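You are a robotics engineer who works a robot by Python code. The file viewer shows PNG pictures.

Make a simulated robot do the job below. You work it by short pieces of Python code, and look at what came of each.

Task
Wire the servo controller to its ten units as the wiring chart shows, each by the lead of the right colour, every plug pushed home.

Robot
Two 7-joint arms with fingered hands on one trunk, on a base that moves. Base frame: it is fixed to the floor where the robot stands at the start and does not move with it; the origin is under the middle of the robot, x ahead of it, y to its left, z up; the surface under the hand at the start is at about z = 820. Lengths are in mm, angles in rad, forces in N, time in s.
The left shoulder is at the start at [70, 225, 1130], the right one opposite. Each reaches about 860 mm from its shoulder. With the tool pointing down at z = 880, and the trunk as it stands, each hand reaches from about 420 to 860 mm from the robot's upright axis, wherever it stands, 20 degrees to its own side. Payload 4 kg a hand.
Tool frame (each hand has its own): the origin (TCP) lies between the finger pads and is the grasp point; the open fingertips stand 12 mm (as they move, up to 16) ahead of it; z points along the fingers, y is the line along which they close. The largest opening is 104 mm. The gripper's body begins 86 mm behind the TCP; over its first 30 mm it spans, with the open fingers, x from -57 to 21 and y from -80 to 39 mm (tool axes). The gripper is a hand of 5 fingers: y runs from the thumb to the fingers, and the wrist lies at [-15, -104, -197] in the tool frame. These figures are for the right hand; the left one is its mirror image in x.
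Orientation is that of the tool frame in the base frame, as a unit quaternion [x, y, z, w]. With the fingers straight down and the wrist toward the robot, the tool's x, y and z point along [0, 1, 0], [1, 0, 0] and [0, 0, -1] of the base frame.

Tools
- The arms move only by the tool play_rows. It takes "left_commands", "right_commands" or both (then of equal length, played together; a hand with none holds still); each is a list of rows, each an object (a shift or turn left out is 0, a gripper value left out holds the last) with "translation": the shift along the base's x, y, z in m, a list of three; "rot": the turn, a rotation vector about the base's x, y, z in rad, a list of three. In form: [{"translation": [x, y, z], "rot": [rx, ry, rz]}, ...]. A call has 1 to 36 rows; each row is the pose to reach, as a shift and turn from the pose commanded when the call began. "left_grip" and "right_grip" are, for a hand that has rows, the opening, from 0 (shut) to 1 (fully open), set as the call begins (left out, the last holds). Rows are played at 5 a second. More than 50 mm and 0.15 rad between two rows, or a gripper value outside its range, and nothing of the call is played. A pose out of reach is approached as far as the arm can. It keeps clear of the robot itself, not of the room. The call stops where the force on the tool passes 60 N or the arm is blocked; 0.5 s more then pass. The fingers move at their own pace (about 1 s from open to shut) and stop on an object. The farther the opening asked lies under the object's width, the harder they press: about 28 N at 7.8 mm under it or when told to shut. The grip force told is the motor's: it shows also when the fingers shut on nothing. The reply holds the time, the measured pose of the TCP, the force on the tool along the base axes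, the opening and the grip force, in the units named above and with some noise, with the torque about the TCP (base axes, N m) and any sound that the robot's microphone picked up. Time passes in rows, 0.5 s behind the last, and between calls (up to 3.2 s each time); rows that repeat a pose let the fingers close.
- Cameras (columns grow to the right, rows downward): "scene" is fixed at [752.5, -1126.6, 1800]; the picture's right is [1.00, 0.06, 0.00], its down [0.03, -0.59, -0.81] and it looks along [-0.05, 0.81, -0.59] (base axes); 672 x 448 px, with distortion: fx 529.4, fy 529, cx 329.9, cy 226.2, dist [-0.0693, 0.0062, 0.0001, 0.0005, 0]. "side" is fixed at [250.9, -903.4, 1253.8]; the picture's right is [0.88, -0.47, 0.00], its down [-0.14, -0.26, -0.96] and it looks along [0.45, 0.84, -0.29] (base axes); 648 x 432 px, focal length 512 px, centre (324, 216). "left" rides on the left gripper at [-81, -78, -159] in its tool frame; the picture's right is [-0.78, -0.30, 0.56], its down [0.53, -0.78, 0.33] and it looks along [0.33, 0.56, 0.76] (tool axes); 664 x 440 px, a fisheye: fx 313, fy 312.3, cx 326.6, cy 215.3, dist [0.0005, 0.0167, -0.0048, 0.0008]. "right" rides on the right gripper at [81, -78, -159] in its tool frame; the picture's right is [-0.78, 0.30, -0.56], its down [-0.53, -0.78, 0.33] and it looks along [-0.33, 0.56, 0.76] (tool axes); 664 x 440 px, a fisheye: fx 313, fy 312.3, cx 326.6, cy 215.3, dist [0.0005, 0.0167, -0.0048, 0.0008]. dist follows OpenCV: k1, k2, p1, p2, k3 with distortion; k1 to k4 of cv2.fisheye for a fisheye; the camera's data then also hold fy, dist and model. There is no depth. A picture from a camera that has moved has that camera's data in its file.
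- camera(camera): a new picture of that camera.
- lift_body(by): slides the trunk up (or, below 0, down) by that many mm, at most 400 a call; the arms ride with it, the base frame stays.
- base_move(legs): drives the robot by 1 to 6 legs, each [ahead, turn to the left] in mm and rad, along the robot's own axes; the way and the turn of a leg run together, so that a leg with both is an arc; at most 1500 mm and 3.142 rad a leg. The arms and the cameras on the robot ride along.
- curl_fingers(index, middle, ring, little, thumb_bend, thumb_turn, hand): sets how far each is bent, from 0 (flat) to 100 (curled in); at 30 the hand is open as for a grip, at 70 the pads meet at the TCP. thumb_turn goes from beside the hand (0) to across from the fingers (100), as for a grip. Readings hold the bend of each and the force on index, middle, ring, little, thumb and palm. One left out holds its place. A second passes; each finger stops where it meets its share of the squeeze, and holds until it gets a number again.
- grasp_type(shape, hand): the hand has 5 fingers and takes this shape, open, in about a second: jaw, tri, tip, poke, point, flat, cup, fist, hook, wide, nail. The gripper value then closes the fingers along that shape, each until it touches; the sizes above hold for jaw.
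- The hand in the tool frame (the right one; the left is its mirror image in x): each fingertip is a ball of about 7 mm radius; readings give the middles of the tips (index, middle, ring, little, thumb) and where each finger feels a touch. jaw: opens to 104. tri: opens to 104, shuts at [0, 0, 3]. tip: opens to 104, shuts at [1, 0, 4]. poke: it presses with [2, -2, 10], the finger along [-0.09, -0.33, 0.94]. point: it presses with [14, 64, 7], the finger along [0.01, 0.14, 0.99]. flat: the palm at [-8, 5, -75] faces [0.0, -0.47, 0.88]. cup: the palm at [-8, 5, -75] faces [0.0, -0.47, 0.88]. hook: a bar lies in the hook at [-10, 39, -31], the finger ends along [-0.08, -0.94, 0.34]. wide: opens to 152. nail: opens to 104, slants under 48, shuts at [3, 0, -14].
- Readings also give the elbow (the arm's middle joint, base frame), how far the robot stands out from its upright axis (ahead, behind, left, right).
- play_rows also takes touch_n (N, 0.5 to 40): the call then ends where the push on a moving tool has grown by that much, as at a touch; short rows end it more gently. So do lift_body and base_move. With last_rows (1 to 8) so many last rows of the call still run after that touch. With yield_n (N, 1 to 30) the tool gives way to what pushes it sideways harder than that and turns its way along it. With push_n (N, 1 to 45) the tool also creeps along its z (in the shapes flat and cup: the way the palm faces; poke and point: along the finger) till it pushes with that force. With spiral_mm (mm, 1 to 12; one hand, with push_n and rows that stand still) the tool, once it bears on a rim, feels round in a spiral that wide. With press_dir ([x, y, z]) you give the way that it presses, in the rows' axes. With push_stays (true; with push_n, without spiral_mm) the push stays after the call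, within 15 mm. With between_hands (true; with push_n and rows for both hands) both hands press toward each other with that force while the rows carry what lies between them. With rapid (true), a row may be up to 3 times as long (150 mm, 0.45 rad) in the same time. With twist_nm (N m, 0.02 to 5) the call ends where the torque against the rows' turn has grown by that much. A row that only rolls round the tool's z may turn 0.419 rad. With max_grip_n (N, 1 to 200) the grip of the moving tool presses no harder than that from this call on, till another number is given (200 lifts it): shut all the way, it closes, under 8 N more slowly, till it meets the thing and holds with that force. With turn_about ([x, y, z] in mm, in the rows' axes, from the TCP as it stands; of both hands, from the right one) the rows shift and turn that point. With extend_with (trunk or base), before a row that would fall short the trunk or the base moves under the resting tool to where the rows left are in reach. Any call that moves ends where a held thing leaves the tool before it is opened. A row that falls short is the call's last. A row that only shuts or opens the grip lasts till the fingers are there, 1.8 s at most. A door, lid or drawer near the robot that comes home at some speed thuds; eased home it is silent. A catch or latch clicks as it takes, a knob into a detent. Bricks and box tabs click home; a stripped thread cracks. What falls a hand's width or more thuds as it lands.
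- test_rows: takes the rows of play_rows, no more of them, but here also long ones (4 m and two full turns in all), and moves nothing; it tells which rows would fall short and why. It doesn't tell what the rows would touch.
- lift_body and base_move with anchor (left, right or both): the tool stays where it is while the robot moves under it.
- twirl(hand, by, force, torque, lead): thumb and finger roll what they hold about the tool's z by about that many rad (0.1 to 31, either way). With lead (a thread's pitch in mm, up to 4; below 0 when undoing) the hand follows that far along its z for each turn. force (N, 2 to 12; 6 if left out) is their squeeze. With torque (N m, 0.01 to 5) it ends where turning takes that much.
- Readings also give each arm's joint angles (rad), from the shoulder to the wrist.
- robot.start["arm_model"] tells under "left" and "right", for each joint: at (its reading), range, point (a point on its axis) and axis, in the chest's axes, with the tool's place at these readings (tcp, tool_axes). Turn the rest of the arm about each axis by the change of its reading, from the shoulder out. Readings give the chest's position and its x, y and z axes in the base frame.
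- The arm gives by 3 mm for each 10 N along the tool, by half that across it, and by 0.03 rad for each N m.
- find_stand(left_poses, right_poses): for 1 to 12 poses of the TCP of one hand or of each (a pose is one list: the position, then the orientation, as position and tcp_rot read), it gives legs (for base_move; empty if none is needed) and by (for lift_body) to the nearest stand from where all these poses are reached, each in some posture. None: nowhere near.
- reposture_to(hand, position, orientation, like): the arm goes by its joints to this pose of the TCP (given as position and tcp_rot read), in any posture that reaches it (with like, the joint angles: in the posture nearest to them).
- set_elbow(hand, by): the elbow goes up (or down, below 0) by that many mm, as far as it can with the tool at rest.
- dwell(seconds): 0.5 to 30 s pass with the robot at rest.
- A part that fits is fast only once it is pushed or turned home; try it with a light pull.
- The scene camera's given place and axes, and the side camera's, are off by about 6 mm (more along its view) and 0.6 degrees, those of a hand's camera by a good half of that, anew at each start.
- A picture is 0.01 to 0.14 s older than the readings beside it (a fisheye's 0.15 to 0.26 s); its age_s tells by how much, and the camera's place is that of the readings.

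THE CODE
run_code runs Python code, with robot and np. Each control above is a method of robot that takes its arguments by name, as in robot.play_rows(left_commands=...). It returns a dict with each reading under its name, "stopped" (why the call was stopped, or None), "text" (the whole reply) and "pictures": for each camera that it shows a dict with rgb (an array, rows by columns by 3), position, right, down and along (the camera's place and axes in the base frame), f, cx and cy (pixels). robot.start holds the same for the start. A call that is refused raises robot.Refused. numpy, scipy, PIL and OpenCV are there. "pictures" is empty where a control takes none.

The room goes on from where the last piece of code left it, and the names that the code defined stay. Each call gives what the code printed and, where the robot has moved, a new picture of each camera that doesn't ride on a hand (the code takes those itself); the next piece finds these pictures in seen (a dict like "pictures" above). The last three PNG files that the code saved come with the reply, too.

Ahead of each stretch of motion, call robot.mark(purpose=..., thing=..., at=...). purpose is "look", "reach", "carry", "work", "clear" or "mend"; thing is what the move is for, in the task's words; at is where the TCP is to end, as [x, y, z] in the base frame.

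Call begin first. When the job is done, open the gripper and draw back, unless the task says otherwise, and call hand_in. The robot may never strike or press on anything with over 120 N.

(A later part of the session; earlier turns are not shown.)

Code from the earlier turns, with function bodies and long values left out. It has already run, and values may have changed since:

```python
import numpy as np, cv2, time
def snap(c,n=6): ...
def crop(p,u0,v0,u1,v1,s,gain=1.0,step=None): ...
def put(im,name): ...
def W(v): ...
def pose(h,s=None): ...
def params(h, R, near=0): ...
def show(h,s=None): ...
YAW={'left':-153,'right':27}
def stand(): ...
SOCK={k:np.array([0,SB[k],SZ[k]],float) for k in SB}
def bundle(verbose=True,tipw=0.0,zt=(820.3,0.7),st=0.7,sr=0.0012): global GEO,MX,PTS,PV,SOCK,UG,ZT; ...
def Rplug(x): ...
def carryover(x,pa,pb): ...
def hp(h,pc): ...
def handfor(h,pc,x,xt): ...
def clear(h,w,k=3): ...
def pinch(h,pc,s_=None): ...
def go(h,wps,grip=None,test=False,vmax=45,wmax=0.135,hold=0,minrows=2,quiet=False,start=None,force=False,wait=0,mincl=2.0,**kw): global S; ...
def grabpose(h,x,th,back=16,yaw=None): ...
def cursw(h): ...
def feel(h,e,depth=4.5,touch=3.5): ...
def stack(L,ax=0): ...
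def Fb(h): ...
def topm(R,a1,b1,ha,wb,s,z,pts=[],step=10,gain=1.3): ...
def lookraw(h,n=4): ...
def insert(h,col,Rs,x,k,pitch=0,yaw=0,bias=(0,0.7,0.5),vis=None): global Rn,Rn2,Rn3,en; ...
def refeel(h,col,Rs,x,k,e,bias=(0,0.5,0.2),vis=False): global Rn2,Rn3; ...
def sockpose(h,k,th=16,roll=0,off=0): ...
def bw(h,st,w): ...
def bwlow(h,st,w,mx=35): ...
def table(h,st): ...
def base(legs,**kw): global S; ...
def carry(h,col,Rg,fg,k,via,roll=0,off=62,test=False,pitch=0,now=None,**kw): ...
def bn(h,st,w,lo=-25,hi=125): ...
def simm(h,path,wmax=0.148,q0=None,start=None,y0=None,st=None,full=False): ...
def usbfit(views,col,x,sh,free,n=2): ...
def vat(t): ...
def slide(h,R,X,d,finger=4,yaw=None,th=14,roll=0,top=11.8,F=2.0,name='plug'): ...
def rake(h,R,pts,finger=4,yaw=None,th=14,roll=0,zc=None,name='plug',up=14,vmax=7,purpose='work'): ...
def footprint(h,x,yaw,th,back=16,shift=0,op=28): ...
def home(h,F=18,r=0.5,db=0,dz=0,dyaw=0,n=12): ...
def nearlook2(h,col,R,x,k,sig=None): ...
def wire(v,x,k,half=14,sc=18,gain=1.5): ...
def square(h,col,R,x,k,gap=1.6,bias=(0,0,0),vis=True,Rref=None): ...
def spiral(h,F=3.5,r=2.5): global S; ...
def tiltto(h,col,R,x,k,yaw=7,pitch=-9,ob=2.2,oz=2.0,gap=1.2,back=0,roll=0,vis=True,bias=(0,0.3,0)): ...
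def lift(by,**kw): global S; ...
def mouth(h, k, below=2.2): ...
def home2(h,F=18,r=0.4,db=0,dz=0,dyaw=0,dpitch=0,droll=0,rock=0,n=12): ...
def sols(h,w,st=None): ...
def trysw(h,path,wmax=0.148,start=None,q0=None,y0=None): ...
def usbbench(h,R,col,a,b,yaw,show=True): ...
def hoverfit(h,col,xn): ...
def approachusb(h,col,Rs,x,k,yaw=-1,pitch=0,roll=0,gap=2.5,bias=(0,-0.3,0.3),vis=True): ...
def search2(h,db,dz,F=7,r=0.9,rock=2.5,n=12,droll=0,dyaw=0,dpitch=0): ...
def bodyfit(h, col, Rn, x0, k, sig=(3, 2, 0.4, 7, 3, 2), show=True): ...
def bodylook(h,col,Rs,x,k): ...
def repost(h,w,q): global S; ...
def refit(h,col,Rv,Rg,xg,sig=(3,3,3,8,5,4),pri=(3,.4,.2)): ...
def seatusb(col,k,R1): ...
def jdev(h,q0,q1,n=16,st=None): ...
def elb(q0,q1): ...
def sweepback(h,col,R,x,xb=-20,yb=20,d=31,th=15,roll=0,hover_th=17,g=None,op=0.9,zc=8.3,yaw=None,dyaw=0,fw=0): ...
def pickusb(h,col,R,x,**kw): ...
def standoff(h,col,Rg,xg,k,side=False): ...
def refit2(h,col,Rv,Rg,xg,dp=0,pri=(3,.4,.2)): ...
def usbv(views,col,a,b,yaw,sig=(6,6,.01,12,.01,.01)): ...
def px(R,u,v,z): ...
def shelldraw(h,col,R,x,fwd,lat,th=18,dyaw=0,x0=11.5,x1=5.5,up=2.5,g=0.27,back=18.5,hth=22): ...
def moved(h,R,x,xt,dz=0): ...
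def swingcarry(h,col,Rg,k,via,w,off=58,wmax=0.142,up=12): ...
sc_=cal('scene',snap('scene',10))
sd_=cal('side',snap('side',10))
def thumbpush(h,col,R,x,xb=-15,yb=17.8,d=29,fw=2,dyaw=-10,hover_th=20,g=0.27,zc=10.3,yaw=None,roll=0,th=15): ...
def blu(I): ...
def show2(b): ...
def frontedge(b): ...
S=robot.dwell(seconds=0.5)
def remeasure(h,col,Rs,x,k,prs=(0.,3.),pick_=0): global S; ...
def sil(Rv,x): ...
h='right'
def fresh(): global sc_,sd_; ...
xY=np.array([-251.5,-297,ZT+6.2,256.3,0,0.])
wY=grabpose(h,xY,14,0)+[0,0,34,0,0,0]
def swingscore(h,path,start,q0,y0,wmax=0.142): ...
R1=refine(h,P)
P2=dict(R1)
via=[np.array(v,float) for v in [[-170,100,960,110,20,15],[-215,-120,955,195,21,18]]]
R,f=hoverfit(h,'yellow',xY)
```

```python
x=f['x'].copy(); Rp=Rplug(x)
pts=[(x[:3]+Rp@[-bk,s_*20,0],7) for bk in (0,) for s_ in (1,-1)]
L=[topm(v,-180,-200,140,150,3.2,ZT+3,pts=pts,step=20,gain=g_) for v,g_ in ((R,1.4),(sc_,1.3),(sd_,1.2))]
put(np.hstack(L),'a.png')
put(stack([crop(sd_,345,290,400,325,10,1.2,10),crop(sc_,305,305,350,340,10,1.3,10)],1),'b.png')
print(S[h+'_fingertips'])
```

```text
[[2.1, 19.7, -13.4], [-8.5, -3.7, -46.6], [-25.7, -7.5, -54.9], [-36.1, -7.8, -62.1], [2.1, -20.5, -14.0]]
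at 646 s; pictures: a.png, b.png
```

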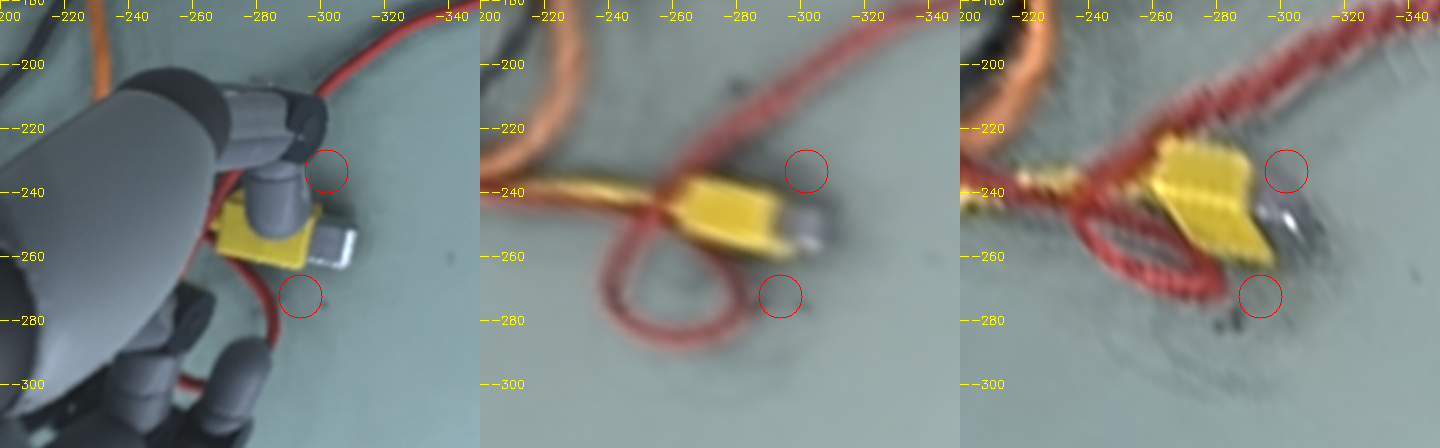

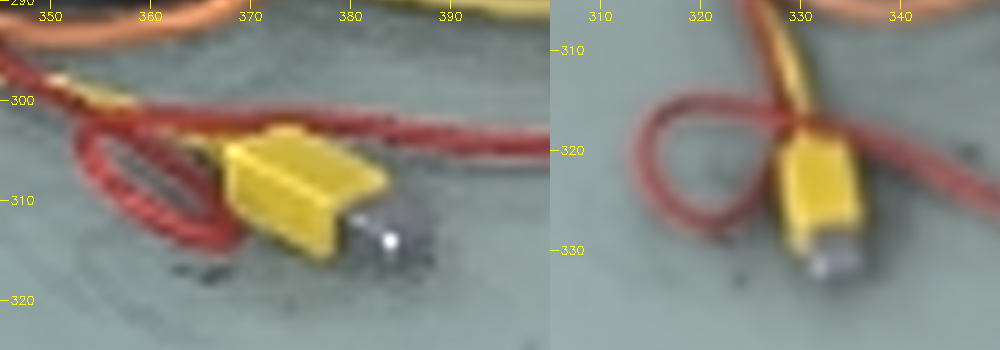

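```python
def shelldraw(h,col,R,x,d,th=9,back=-6.5,side=0,dyaw=0,hover_th=20,g=0.29):
    global S
    w=grabpose(h,x,th,back); st=hp(h,R); dv=Rplug(x)@[d,side,0]
    robot.mark(purpose='work',thing='draw the %s plug clear of the cords'%col,at=W(w[:3]+dv).tolist())
    go(h,[w+[0,0,12,0,0,0],w-[0,0,6,0,0,0]],start=st,vmax=6,wmax=0.05,touch_n=3,quiet=True)
    print('   at',pose(h)[0],w,S['stopped'],S.get(h+'_touch'))
    if abs(pose(h)[0][2]-w[2])>4 or not S['stopped']: raise RuntimeError('touch at an unexpected height')
    S=robot.play_rows(**{h+'_commands':[dict(translation=[0,0,0])]*2,h+'_grip':0.0},max_grip_n=9,push_n=2); show(h); print(S[h+'_fingertips'][0],S[h+'_fingertips'][4],S.get(h+'_touch'))
    return dv
dv=shelldraw(h,'yellow',R,x,70)
Rq=lookraw(h); put(crop(Rq,240,160,440,340,4,1.5,20),'a.png')
```

```text
>> stopped in row 9 (right hand): the force on the tool changed by as much as was asked; the commanded pose now lies on the row's line, as far along as the tool got
   at [-256.17 -300.75  813.3 ] [-255.53 -303.38  813.88  257.92    9.      0.  ] stopped in row 9 (right hand): the force on the tool changed by as much as was asked; the commanded pose now lies on the row's line, as far along as the tool got [None, None, None, None, [-2.3, -21.5, -7.1]]
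right t 649.8 p [-256.37 -301.21  812.8 ] ypr [-102.25    9.05    0.05] F [-0.2   1.06  2.8 ] T [0.04 0.03 0.  ] open 5.6 grip 5.2 stopped None
   q [-1.028, 0.529, 0.764, 1.175, 1.299, -1.621, -2.847] elbow [-394.62 -271.44 1190.9 ] ff [7.6, 0.0, 0.0, 0.1, 6.3, 0.0] chest [-707.39   31.38 1343.9 ]
[3.8, 8.9, -13.4] [3.1, -12.1, -15.1] [[2.7, 5.3, -11.9], None, None, None, [2.3, -8.2, -14.9]]
at 650 s; pictures: scene, side, a.png
```

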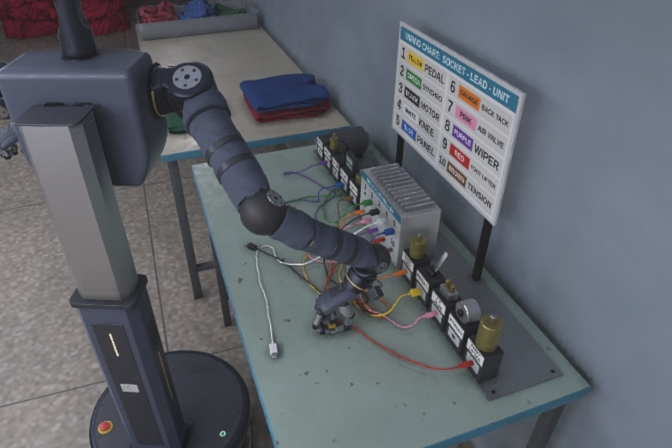

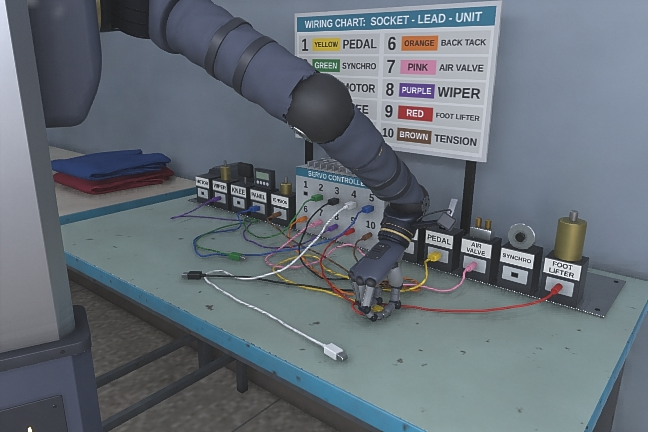

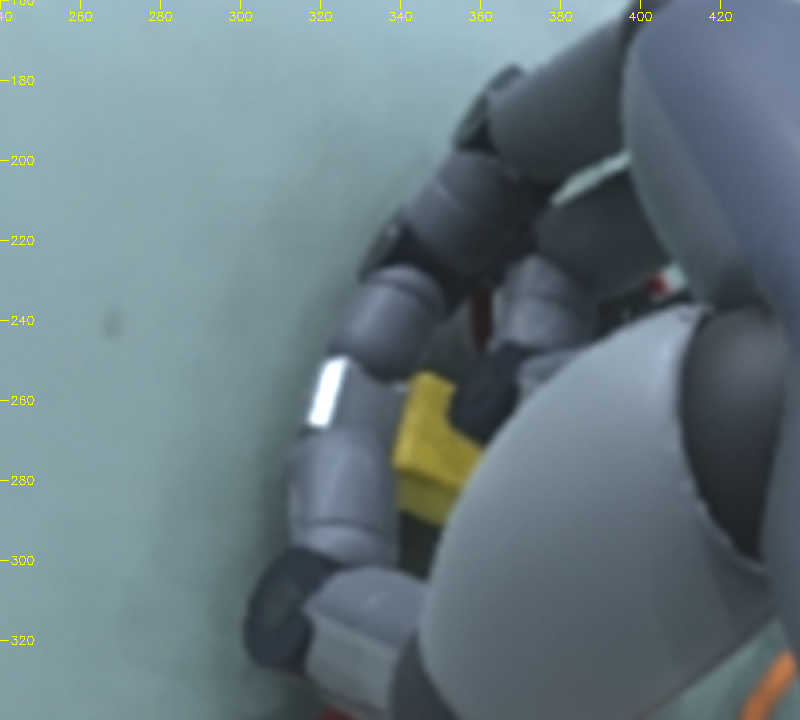

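```python
p,Rt=pose(h); e=params(h,Rt,YAW[h])
go(h,[np.r_[p+dv*0.12+[0,0,3],e],np.r_[p+dv*0.85+[0,0,3],e],np.r_[p+dv+[0,0,1],e]],vmax=11,hold=1)
print(S[h+'_fingertips'][0],S[h+'_fingertips'][4])
fresh(); Rq=lookraw(h)
L=[topm(v,-180,-220,150,190,2.6,ZT+3,step=20,gain=g_) for v,g_ in ((Rq,1.4),(sc_,1.3),(sd_,1.2))]
put(np.hstack(L),'a.png'); put(stack([crop(Rq,240,160,440,340,3,1.5,20),crop(sd_,335,270,420,340,8,1.2,10)],1),'b.png')
```

```text
10 right hand would fall short: row 8, 9, 10 (row 8: joint 1, 7 at its end (1 is at the shoulder); short by 4.0 mm and 0.0 rad; another posture of the arm reaches the last pose; with extend_with the robot looks for a place from which the rows are in reach)
right fingertips at the last pose, as now bent (base frame): [[726.0, -304.0, 827.0], [735.0, -283.0, 866.0], [735.0, -265.0, 871.0], [734.0, -254.0, 874.0], [747.0, -298.0, 829.0]] [(553, 0.23), (556, 0.21), (560, 0.22), (564, 0.24), (568, 0.24), (573, 0.25), (577, 0.31), (581, 0.3), (583, 0.29)]
Traceback (most recent call last):
  File "code313", line 2, in <module>
    go(h,[np.r_[p+dv*0.12+[0,0,3],e],np.r_[p+dv*0.85+[0,0,3],e],np.r_[p+dv+[0,0,1],e]],vmax=11,hold=1)
    ~~^^^^^^^^^^^^^^^^^^^^^^^^^^^^^^^^^^^^^^^^^^^^^^^^^^^^^^^^^^^^^^^^^^^^^^^^^^^^^^^^^^^^^^^^^^^^^^^^
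  File "code53", line 13, in go
    if (bad or cl[0][0]<mincl) and not force: raise RuntimeError('path falls short or is too close; not played')
                                              ^^^^^^^^^^^^^^^^^^^^^^^^^^^^^^^^^^^^^^^^^^^^^^^^^^^^^^^^^^^^^^^^^^
RuntimeError: path falls short or is too close; not played
at 650 s; pictures: scene, side
```

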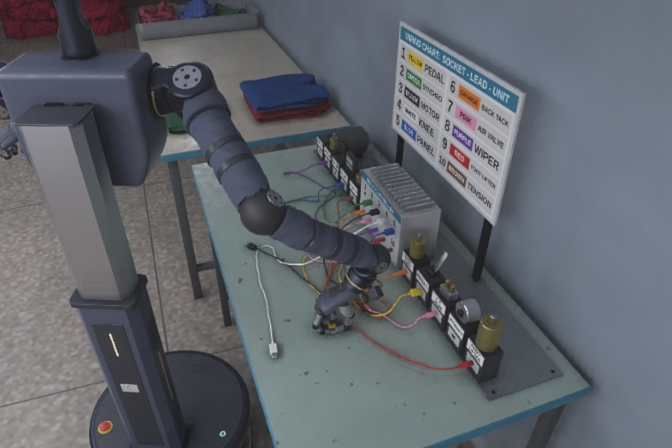

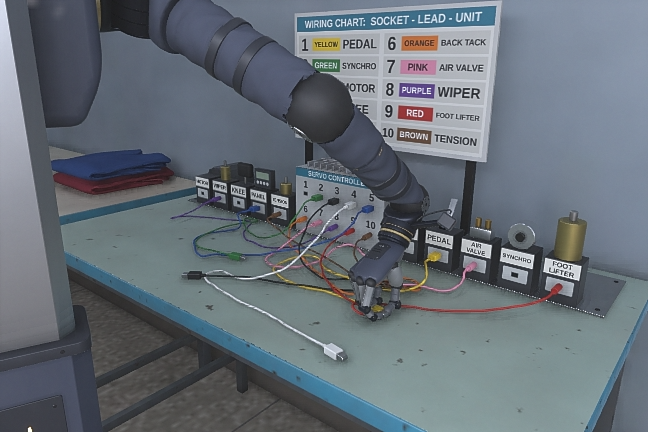

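```python
p,Rt=pose(h); e=params(h,Rt,YAW[h])
for dd,sd2,dy in [(68,-8,-12),(68,-14,-18),(66,-18,-24),(70,0,-15)]:
    dv=Rplug(x)@[dd,sd2,0]; xn=x.copy(); xn[3]+=dy; xn[:3]=x[:3]+Rp@[6.5,0,0]+dv-Rplug(xn)@[6.5,0,0]
    w1_=np.r_[p+dv+[0,0,1],e+[dy,0,0]]
    print(dd,sd2,dy,xn[:4].round(),bn(h,stand(),w1_,lo=30),[bn(h,stand(),grabpose(h,xn,21,18)+[0,0,z_,0,0,0],lo=30) for z_ in (0,30)])
    trysw(h,[np.r_[p+dv*0.12+[0,0,3],e],w1_])
```

```text
68 -8 -12 [-274. -363.  826.  246.] 0.05 [0.24, 0.17]
2 [0.1  0.91 1.73 0.87 1.49 0.4  0.04] err 0 end [-1.03  0.52  0.84  0.9   1.37 -1.61 -2.96] clr (122.2, 'wrist', 'AIRtop') dq 0.15 every row is in reach
68 -14 -18 [-279. -362.  826.  240.] 0.09 [0.25, 0.17]
4 [0.1  0.9  1.7  0.84 1.46 0.38 0.09] err 0 end [-1.02  0.5   0.86  0.87  1.4  -1.62 -2.92] clr (118.5, 'wrist', 'PEDALtop') dq 0.12 every row is in reach
66 -18 -24 [-282. -360.  826.  234.] 0.13 [0.25, 0.17]
5 [0.1  0.89 1.67 0.81 1.43 0.37 0.12] err 0 end [-1.01  0.49  0.89  0.84  1.43 -1.63 -2.86] clr (118.7, 'wrist', 'PEDALtop') dq 0.11 every row is in reach
70 0 -15 [-266. -367.  826.  243.] 0.04 [0.26, 0.18]
3 [0.11 0.92 1.72 0.78 1.48 0.38 0.03] err 0 end [-1.    0.55  0.85  0.81  1.39 -1.62 -2.97] clr (116.8, 'wrist', 'PEDALtop') dq 0.18 every row is in reach
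at 650 s; pictures: scene, side
```

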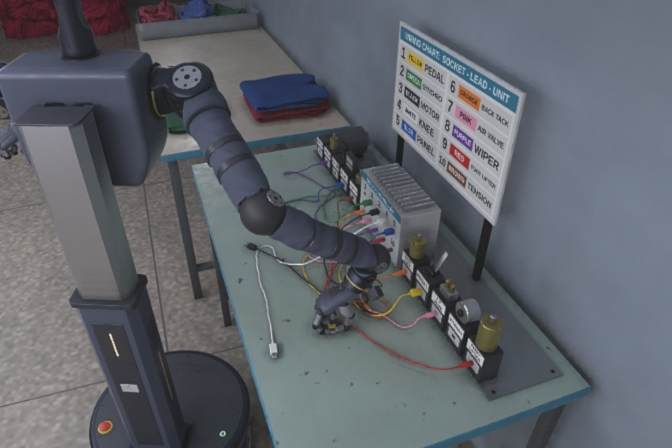

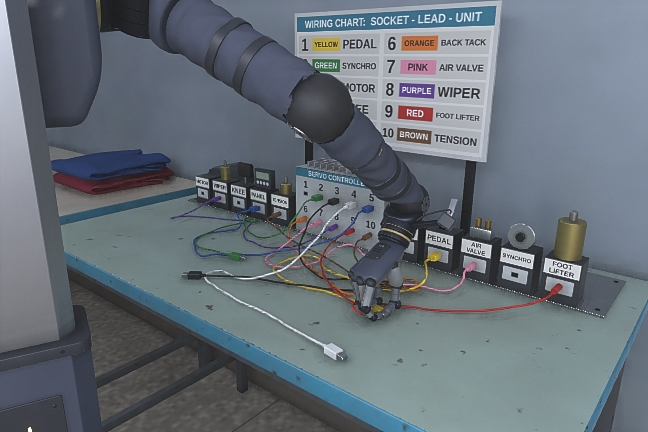

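```python
dd,sd2,dy=68,-10,-14
dv=Rplug(x)@[dd,sd2,0]; xn=x.copy(); xn[3]+=dy; xn[:3]=x[:3]+Rp@[6.5,0,0]+dv-Rplug(xn)@[6.5,0,0]
go(h,[np.r_[p+Rp@[8,0,3],e],np.r_[p+Rp@[40,-3,3],e+[dy*.5,1,0]],np.r_[p+dv+[0,0,1],e+[dy,2,0]]],vmax=11,hold=1)
print(S[h+'_fingertips'][0],S[h+'_fingertips'][4])
fresh(); Rq=lookraw(h)
L=[topm(v,-180,-220,150,190,2.6,ZT+3,step=20,gain=g_) for v,g_ in ((Rq,1.4),(sc_,1.3),(sd_,1.2))]
put(np.hstack(L),'a.png'); put(stack([crop(Rq,240,160,440,340,3,1.5,20),crop(sd_,335,270,420,340,8,1.2,10)],1),'b.png')
```

```text
right t 652.3 p [-278.08 -365.43  814.1 ] ypr [-116.04   11.37   -0.35] F [-0.07  0.35  2.4 ] T [ 0.   -0.02  0.03] open 4.8 grip 9.0 stopped None
   q [-1.014, 0.531, 0.824, 0.881, 1.363, -1.621, -2.916] elbow [-391.19 -266.16 1188.3 ] ff [9.1, 0.0, 0.0, 0.0, 7.9, 0.0] chest [-707.63   31.59 1343.9 ]
[3.8, 8.1, -12.8] [1.4, -12.9, -14.9]
at 652 s; pictures: scene, side, a.png, b.png
```

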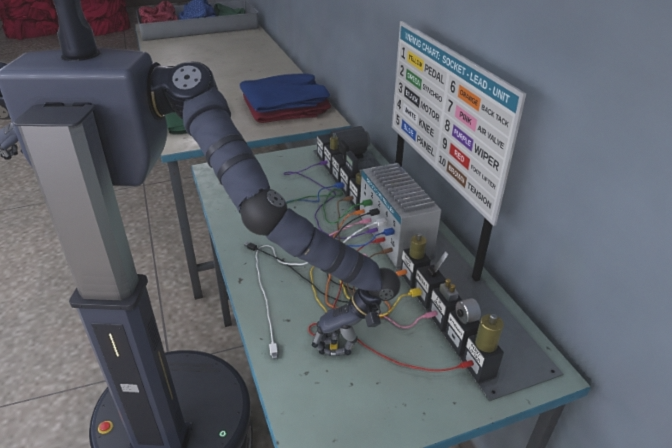

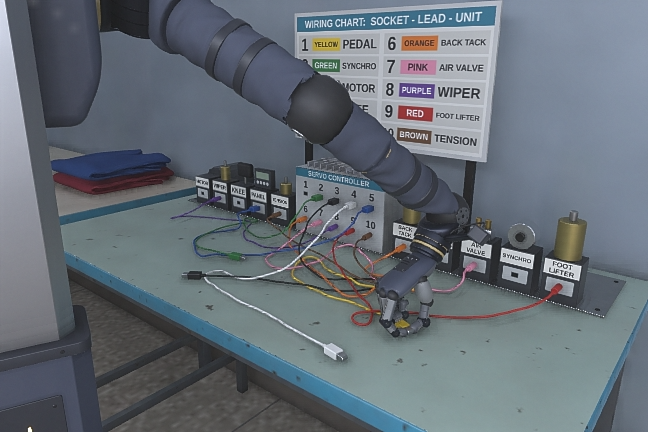

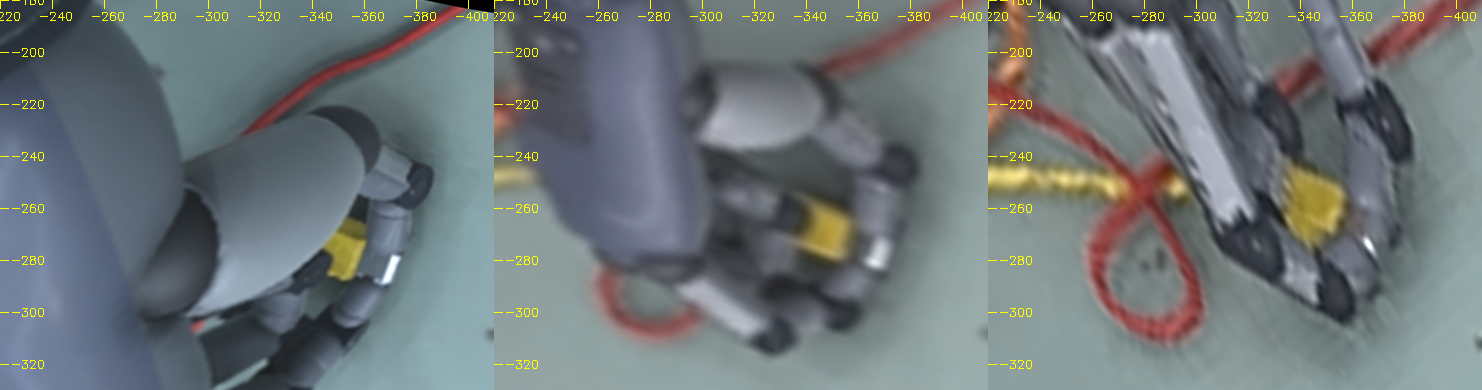

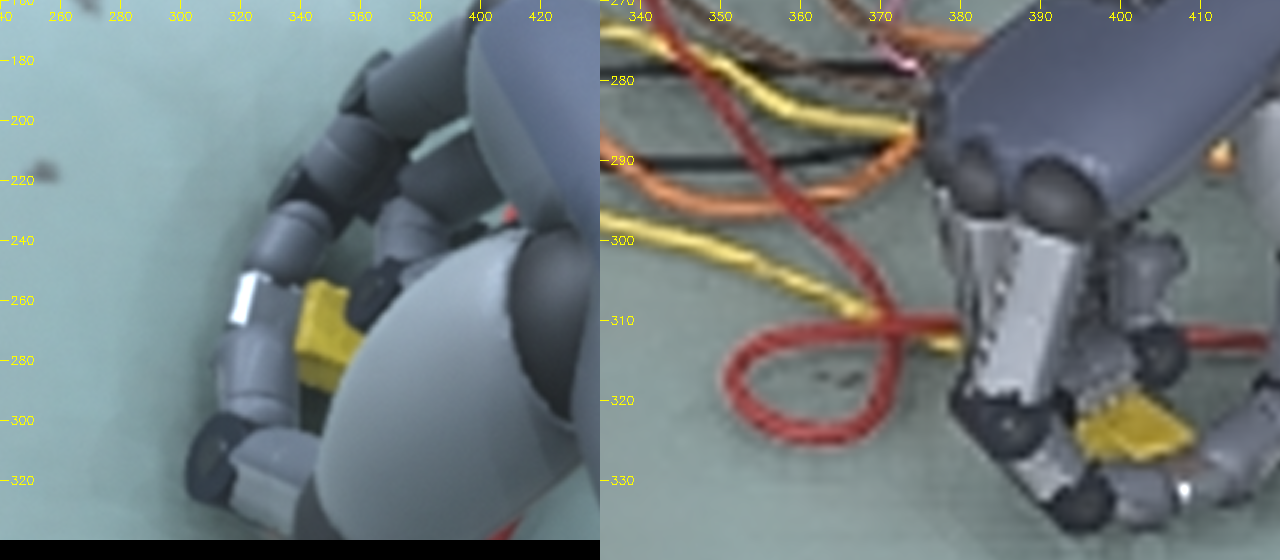

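```python
p,Rt=pose(h); e=params(h,Rt,YAW[h])
xn=np.array([-277.5,-359.5,ZT+6.2,247,0,0.]); w=grabpose(h,xn,20,17)
robot.mark(purpose='reach',thing='yellow plug',at=W(w[:3]).tolist())
go(h,[np.r_[p+[0,0,10],e],w+[0,0,26,0,0,0]],grip=0.29,wait=2,hold=3,vmax=12)
R,f=hoverfit(h,'yellow',xn)
fresh(); put(stack([topm(R,-200,-250,140,160,3,ZT+3,step=20,gain=1.4),crop(sd_,335,280,425,345,7,1.2,10)],1),'b.png')
```

```text
right t 656.0 p [-273.47 -345.87  840.  ] ypr [-113.19   19.79    0.28] F [ 0.04  0.09 -0.3 ] T [-0.    0.02 -0.02] open 29.6 grip 0.0 stopped None
   q [-1.087, 0.532, 0.798, 1.129, 1.307, -1.67, -2.669] elbow [-394.87 -275.35 1206.4 ] ff [0.0, 0.1, 0.0, 0.0, 0.0, 0.1] chest [-707.12   31.26 1343.9 ]
yellow [-275.74 -362.91  825.57  252.26] 0.15 38
yellow [-275.91 -362.76  825.57  252.  ] 6.1 1714
yellow [-275.78 -362.21  825.57  251.42] 6.44 1696
at 656 s; pictures: scene, side, a.png, b.png
```

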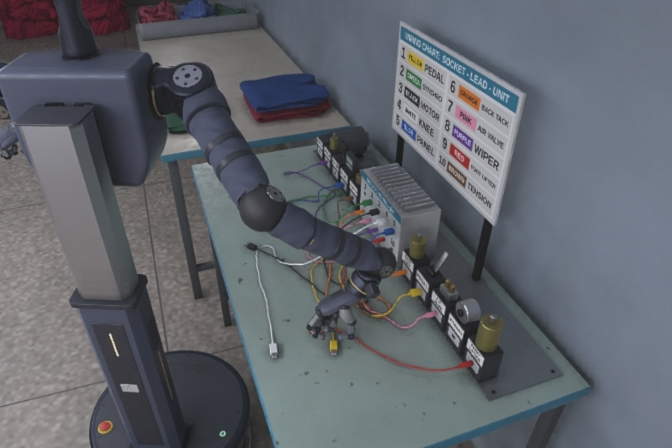

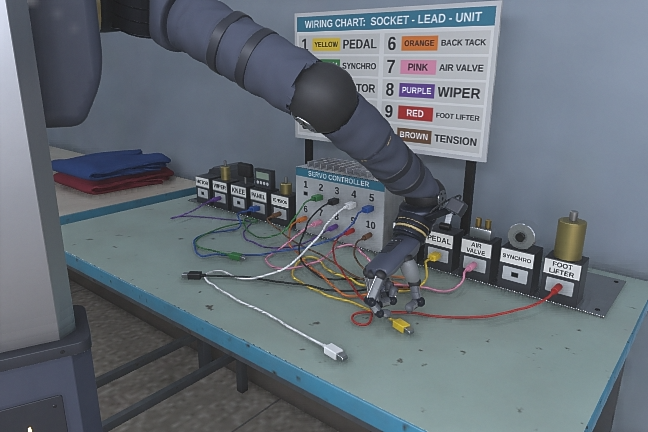

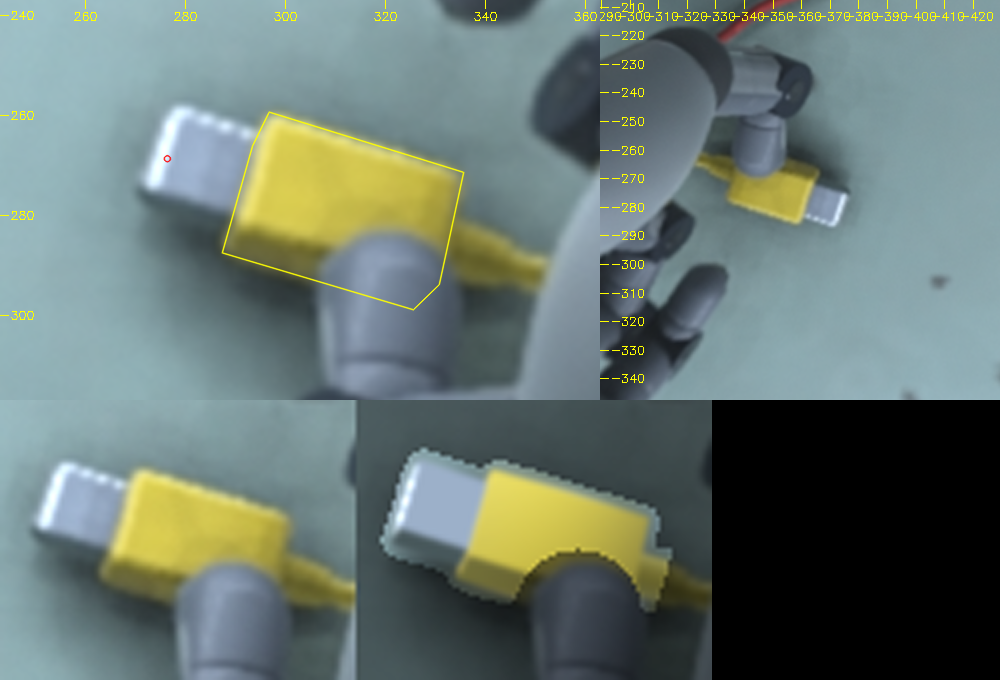

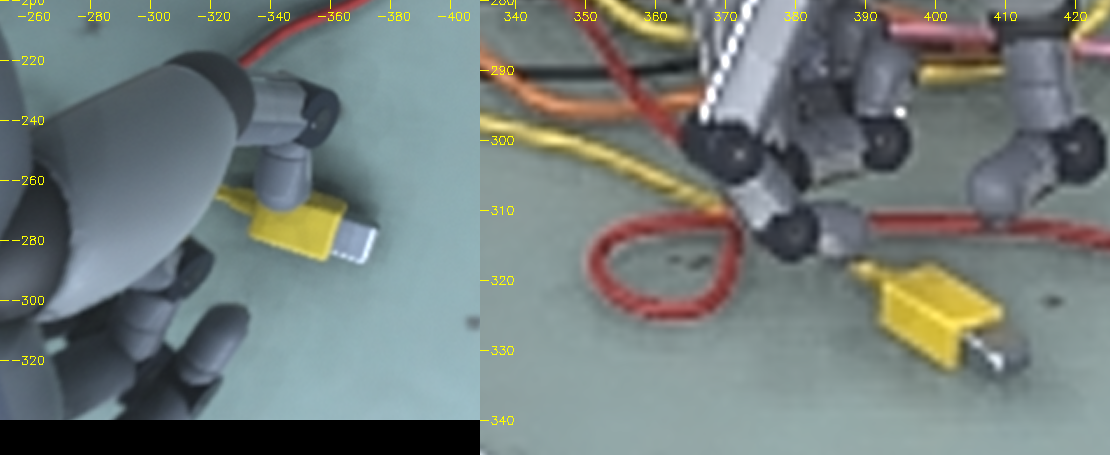

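```python
Rg,fg=pickusb(h,'yellow',R,f['x'],th=21,back=18)
print(S[h+'_fingertips'][0],S[h+'_fingertips'][4],S.get(h+'_touch'),S[h+'_grip_force'])
```

```text
grab [-272.23 -347.55  814.06  252.     21.      0.  ] [(110.0, 'wrist', 'PEDALtop'), (113.4, 'wrist', 'AIRtop')]
   >> stopped in row 9 (right hand): the force on the tool changed by as much as was asked; the commanded pose now lies on the row's line, as far along as the tool got
   at [-271.01 -345.18  814.9 ] tips [1.6, 22.0, -14.3] [3.1, -22.6, -14.4] [None, None, None, None, [-2.0, -24.7, -6.5]]
right t 661.5 p [-273.   -347.05  813.6 ] ypr [-108.02   20.95   -0.34] F [0.63 0.71 4.  ] T [0.04 0.04 0.02] open 10.6 grip 27.6 stopped None
   q [-1.021, 0.559, 0.709, 1.065, 1.243, -1.623, -2.719] elbow [-385.8  -264.98 1188.8 ] ff [25.5, 0.0, 0.0, 0.0, 25.5, 0.0] chest [-707.63   31.59 1343.9 ]
   tips [3.2, 12.5, -12.9] [3.0, -14.8, -14.7] [[-0.5, 7.0, -7.3], None, None, None, [1.1, -9.5, -10.5]]
held [-278.34 -363.22  825.57  250.6    -0.      0.  ] 0.2 25 dz -2.5 pinch in plug [-17.71   0.5    2.  ]
photo [-278.67 -363.68  825.57  250.67   -0.      0.  ] 5.33 pinch in plug [-18.25   0.68   2.  ]
photo [-278.66 -363.66  825.57  250.65    0.      0.  ] 5.32 pinch in plug [-18.23   0.67   2.  ]
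[3.2, 12.5, -12.9] [3.0, -14.8, -14.7] [[-0.5, 7.0, -7.3], None, None, None, [1.1, -9.5, -10.5]] 27.6
at 662 s; pictures: scene, side, a.png
```

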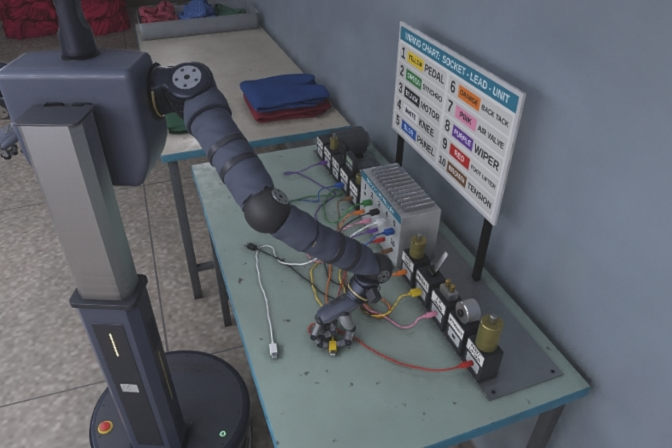

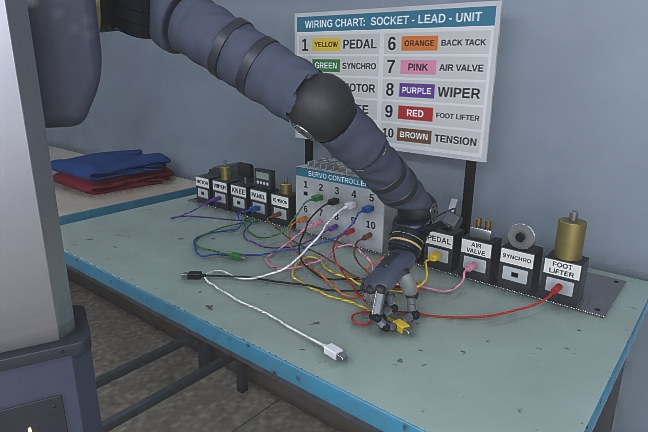

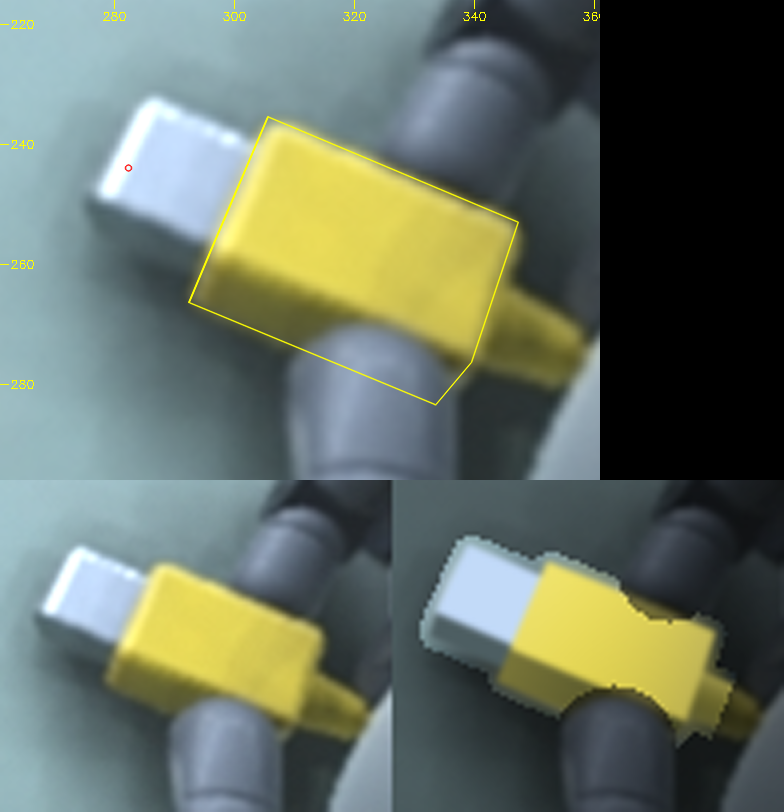

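```python
k='1'; sk=SOCK[k]; w=handfor(h,Rg,fg['x'],[sk[0]-58,sk[1],sk[2],0,0,0]); print(w,YAW[h],clear(h,w+[57,0,0,0,0,0],3))
st=hp(h,Rg); up_=[np.r_[st[0]+[0,0,12],params(h,st[1],YAW[h])]]
for via in ([[-265,-300,880,232,22,8],[-235,-170,955,180,21,18],[-200,20,985,95,20,12],[-135,92,955,25,21,2]],
            [[-275,-300,870,232,22,8],[-260,-170,940,180,22,18],[-230,20,975,95,20,12],[-140,92,950,25,21,2]]):
    via=[np.array(v,float) for v in via]; trysw(h,up_+via+[w],wmax=0.142)
```

```text
[-79.4   96.13 916.63   1.32  20.89  -0.34] 251.92290226153568 [(12.7, 'thIP', 'ctrl'), (13.1, 'tipT', 'ctrl'), (16.3, 'idxPIP', 'ctrl')]
34 [0.   0.17 1.33 0.06 1.37 0.28 0.31] err 0 end [ 0.25 -0.1   0.84  1.77 -0.98 -1.67  1.83] clr (69.2, 'thIP', 'ctrl') dq 0.2 every row is in reach
34 [0.01 0.05 1.35 0.02 1.4  0.31 0.31] err 0 end [ 0.33 -0.17  0.94  1.77 -1.07 -1.58  1.77] clr (69.2, 'thIP', 'ctrl') dq 0.2 every row is in reach
at 662 s; pictures: scene, side
```

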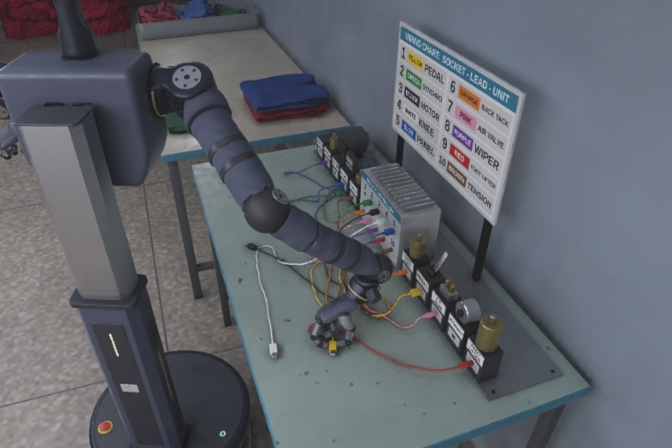

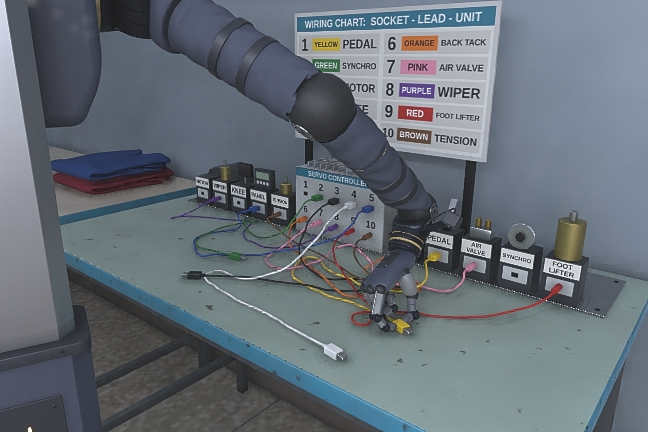

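```python
via=[np.array(v,float) for v in [[-265,-300,880,232,22,8],[-232,-170,955,180,21,18],[-200,20,985,95,20,12],[-135,92,955,25,21,2]]]
swingcarry(h,'yellow',Rg,k,via,w)
Rs,fs=standoff(h,'yellow',Rg,fg['x'],k)
print('rigid',carryover(fg['x'],Rg,Rs))
```

```text
34
right t 668.9 p [-79.32  98.92 914.7 ] ypr [ 1.56 20.77  0.08] F [ 0.13  0.05 -0.1 ] T [0. 0. 0.] open 8.7 grip 28.3 stopped None
   q [0.009, 0.208, 0.499, 1.758, -0.581, -1.958, 2.128] elbow [-392.43    2.57 1025.6 ] ff [25.8, 0.0, 0.1, 0.1, 25.7, 0.1] chest [-707.65   31.27 1343.5 ]
swivel 10
refine n 154 ['1', 'PANEL', 'TENSION', 'ctrl'] [ 1.7   1.34 -1.07] [ 0.04 -0.03 -0.07] sd [0.25 0.31 0.27] med 0.15 bias [-0.03 -0.15]
rigid [-60.16  99.04 926.01   0.24  -0.04   0.37] 
photo [-59.84  99.07 926.15  -1.23   1.72   1.61] sd [0.05 0.09 0.18 0.2  0.32 0.45] 2.93 pinch in plug [-17.7    0.61   2.11] was [-18.23   0.67   2.  ]
sock [ -5.23  96.64 928.63] tips [3.4, 11.9, -12.6] [4.1, -14.9, -13.8] [[0.5, 7.3, -7.8], None, None, None, [0.5, -10.2, -8.5]]
rigid [-60.16  99.04 926.01   0.24  -0.04   0.37]
at 669 s; pictures: scene, side, a.png, b.png
```

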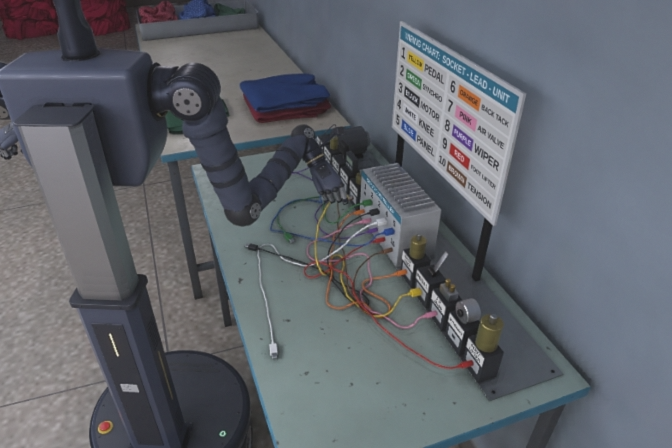

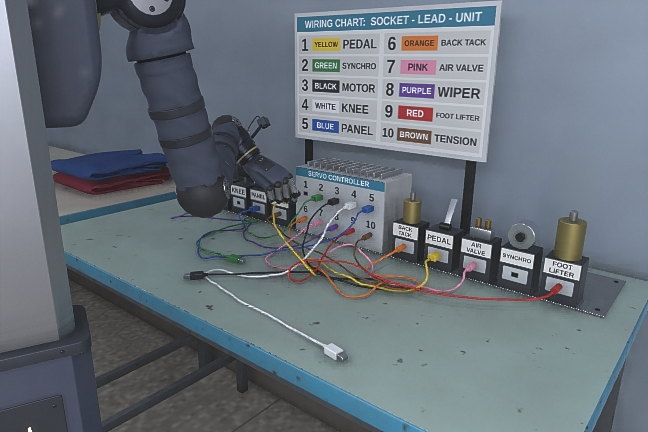

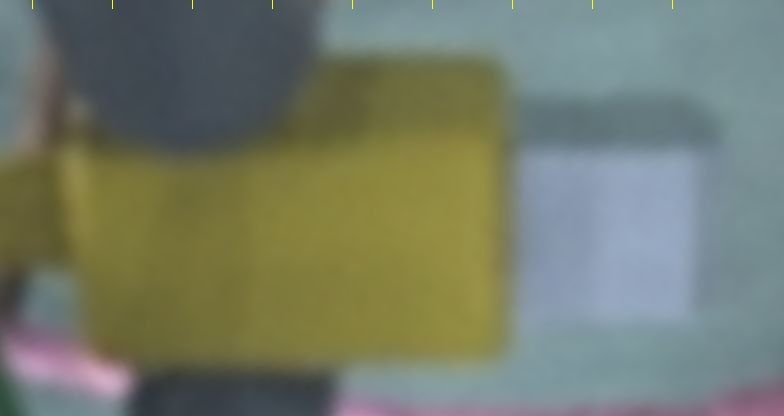

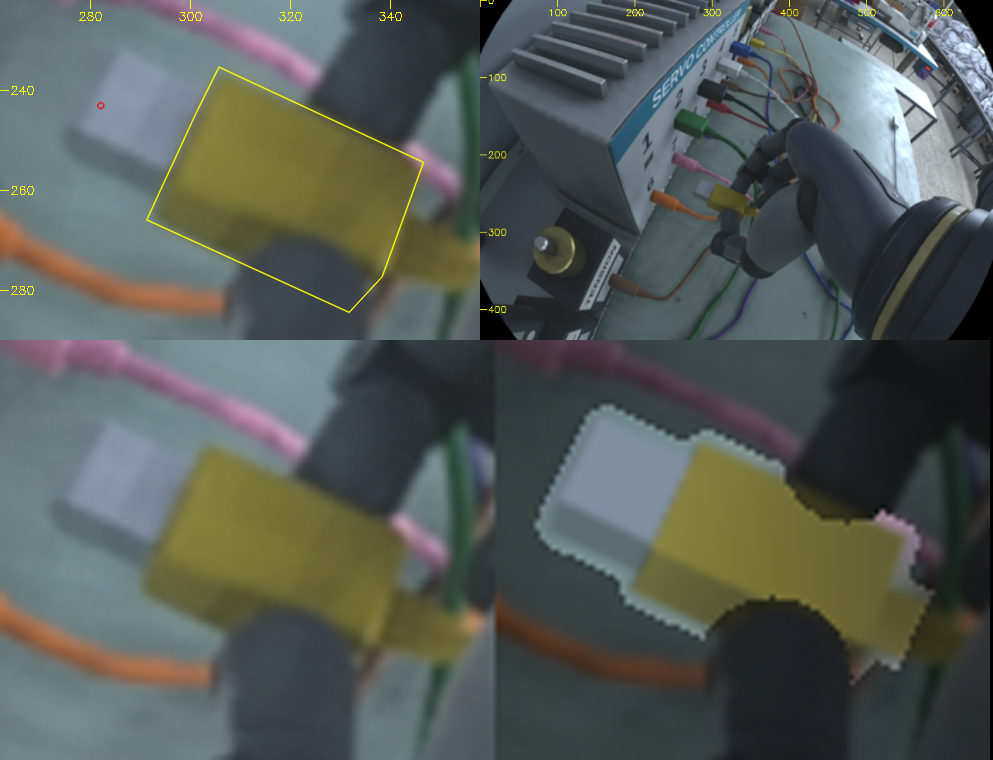

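```python
fs=refit2(h,'yellow',Rs,Rg,fg['x'],dp=0.8)
OFFP=Rplug(fs['x']).T@(pinch(h,Rs,Rs['S'])-fs['x'][:3])
Rn,fn,en=approachusb(h,'yellow',Rs,fs['x'],k,yaw=-1.2,pitch=0.3,gap=3.4,bias=(0,-0.2,0.2))
print(en)
```

```text
photo [-59.91  98.88 925.87  -1.76   0.76   0.37] 2.9 pinch in plug [-17.67   0.59   2.11]
to [-37.15  96.11 917.11   2.11  20.38  -0.31] home clearance [(12.4, 'thIP', 'ctrl'), (12.6, 'tipT', 'ctrl')] [(4.1, 'iDIP', '2'), (11.4, 'iPIP', '2')]
{'TENSIONl': 0.9, 'TENSIONr': -0.7}
right t 671.7 p [-39.62  95.44 918.4 ] ypr [ 2.19 20.58 -0.35] F [-0.13 -0.05 -0.4 ] T [-0.03 -0.01  0.03] open 8.7 grip 27.9 stopped None
   q [0.103, 0.225, 0.585, 1.649, -0.635, -1.876, 2.03] elbow [-376.6    26.05 1029.5 ] ff [25.9, 0.0, 0.1, 0.0, 25.7, 0.0] chest [-707.25   31.21 1343.8 ]
near [ 1.05  2.68 -3.27] [-0.16  0.03  0.11] sd [0.33 0.17 0.21] {'TENSIONf': -0.59, 'TENSIONr': 0.49, 'c10l': 0.01, 'c10r': -0.38, 'c11l': -0.19, 'c11r': -0.54, 'c3l': 0.35, 'c3r': -0.08, 'c4l': 0.39, 'c4r': -0.1, 'c5l': 0.45, 'c5r': -0.07, 'c6l': 0.38, 'c6r': -0.02, 'c7l': 0.14, 'c7r': -0.17, 'c8l': 0.21, 'c8r': -0.18, 'c9l': 0.15, 'c9r': -0.24, 'ctf': 0.06} table 4 0.78
rigid [-21.1   97.09 929.31  -1.02   0.46  -0.37] [-3.87  0.24  0.78] 
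fit   [-21.11  97.2  929.37  -0.08   1.3    1.21] 3.34 2228 tip-socket [-3.88  0.55  1.01]
[-3.88  0.55  1.01]
at 672 s; pictures: scene, side, b.png
```

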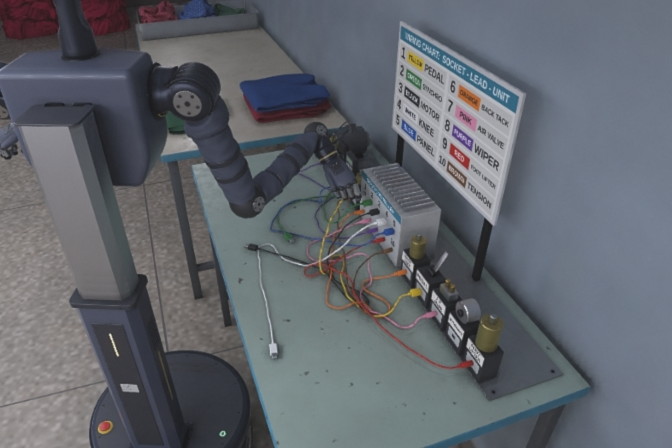

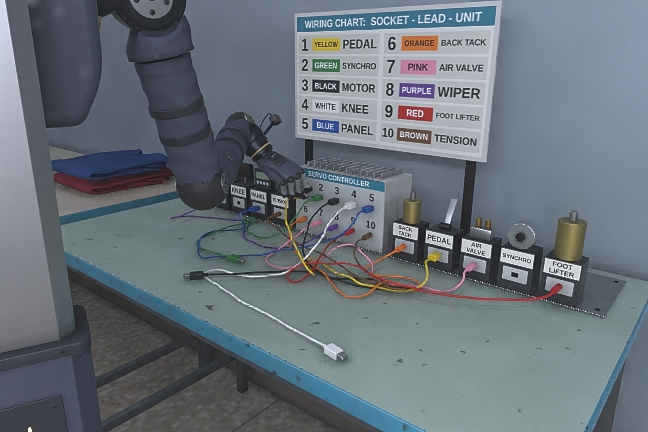

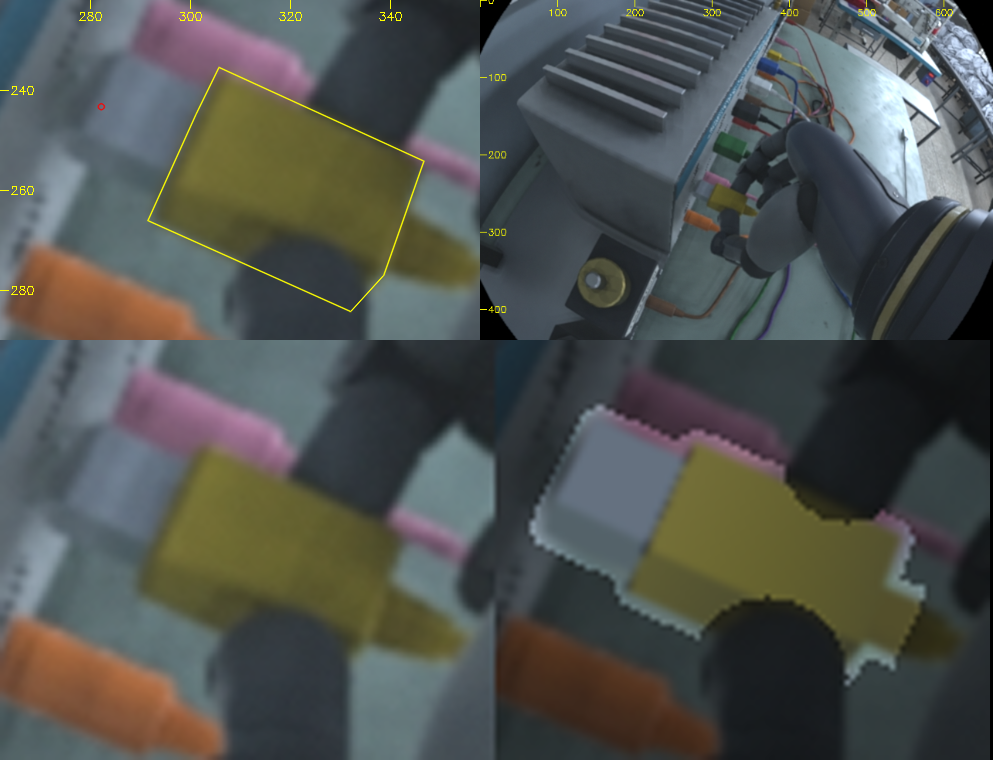

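```python
robot.mark(purpose='work',thing='push the yellow plug into socket 1',at=W(pose(h)[0]+[15,0,0]).tolist())
feel(h,np.array([-3.9,0.35,0.6]))
Rn2,f2,e2=bodylook(h,'yellow',Rs,fs['x'],k); mouth(h,k)
```

```text
right t 674.1 p [-32.19  94.79 918.3 ] ypr [ 2.19 20.58 -0.35] F [1.29 0.21 0.2 ] T [-0.02  0.04  0.01] open 8.3 grip 27.8 stopped stopped in row 9 (right hand): the force on the tool changed by as much as was asked; the commanded pose now lies on the row's line, as far along as the tool got
   q [0.113, 0.237, 0.59, 1.625, -0.63, -1.866, 2.03] elbow [-369.75   28.36 1032.6 ] ff [25.8, 0.1, 0.1, 0.1, 25.7, 0.0] chest [-707.21   31.3  1343.8 ]
   tips [3.4, 11.9, -12.6] [3.0, -14.4, -14.5] [[0.0, 7.2, -7.9], None, None, None, [1.1, -9.9, -9.0]]
   >> stopped in row 9 (right hand): the force on the tool changed by as much as was asked; the commanded pose now lies on the row's line, as far along as the tool got
rigid tip-socket [3.27 1.74 1.13]
body [-14.08  99.17 929.19   1.13   0.37   3.01] sd [0.07 0.14 0.24 0.28 0.4  0.67] 3.0 tip-socket [3.14 2.77 0.64] pinch in plug [-18.18   0.62   2.62]
   F [1.29 0.21 0.2 ] mouth moment [-14.  30.   6.] (+b: socket wants nose down; +z: wants nose left)
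at 674 s; pictures: scene, side, b.png
```

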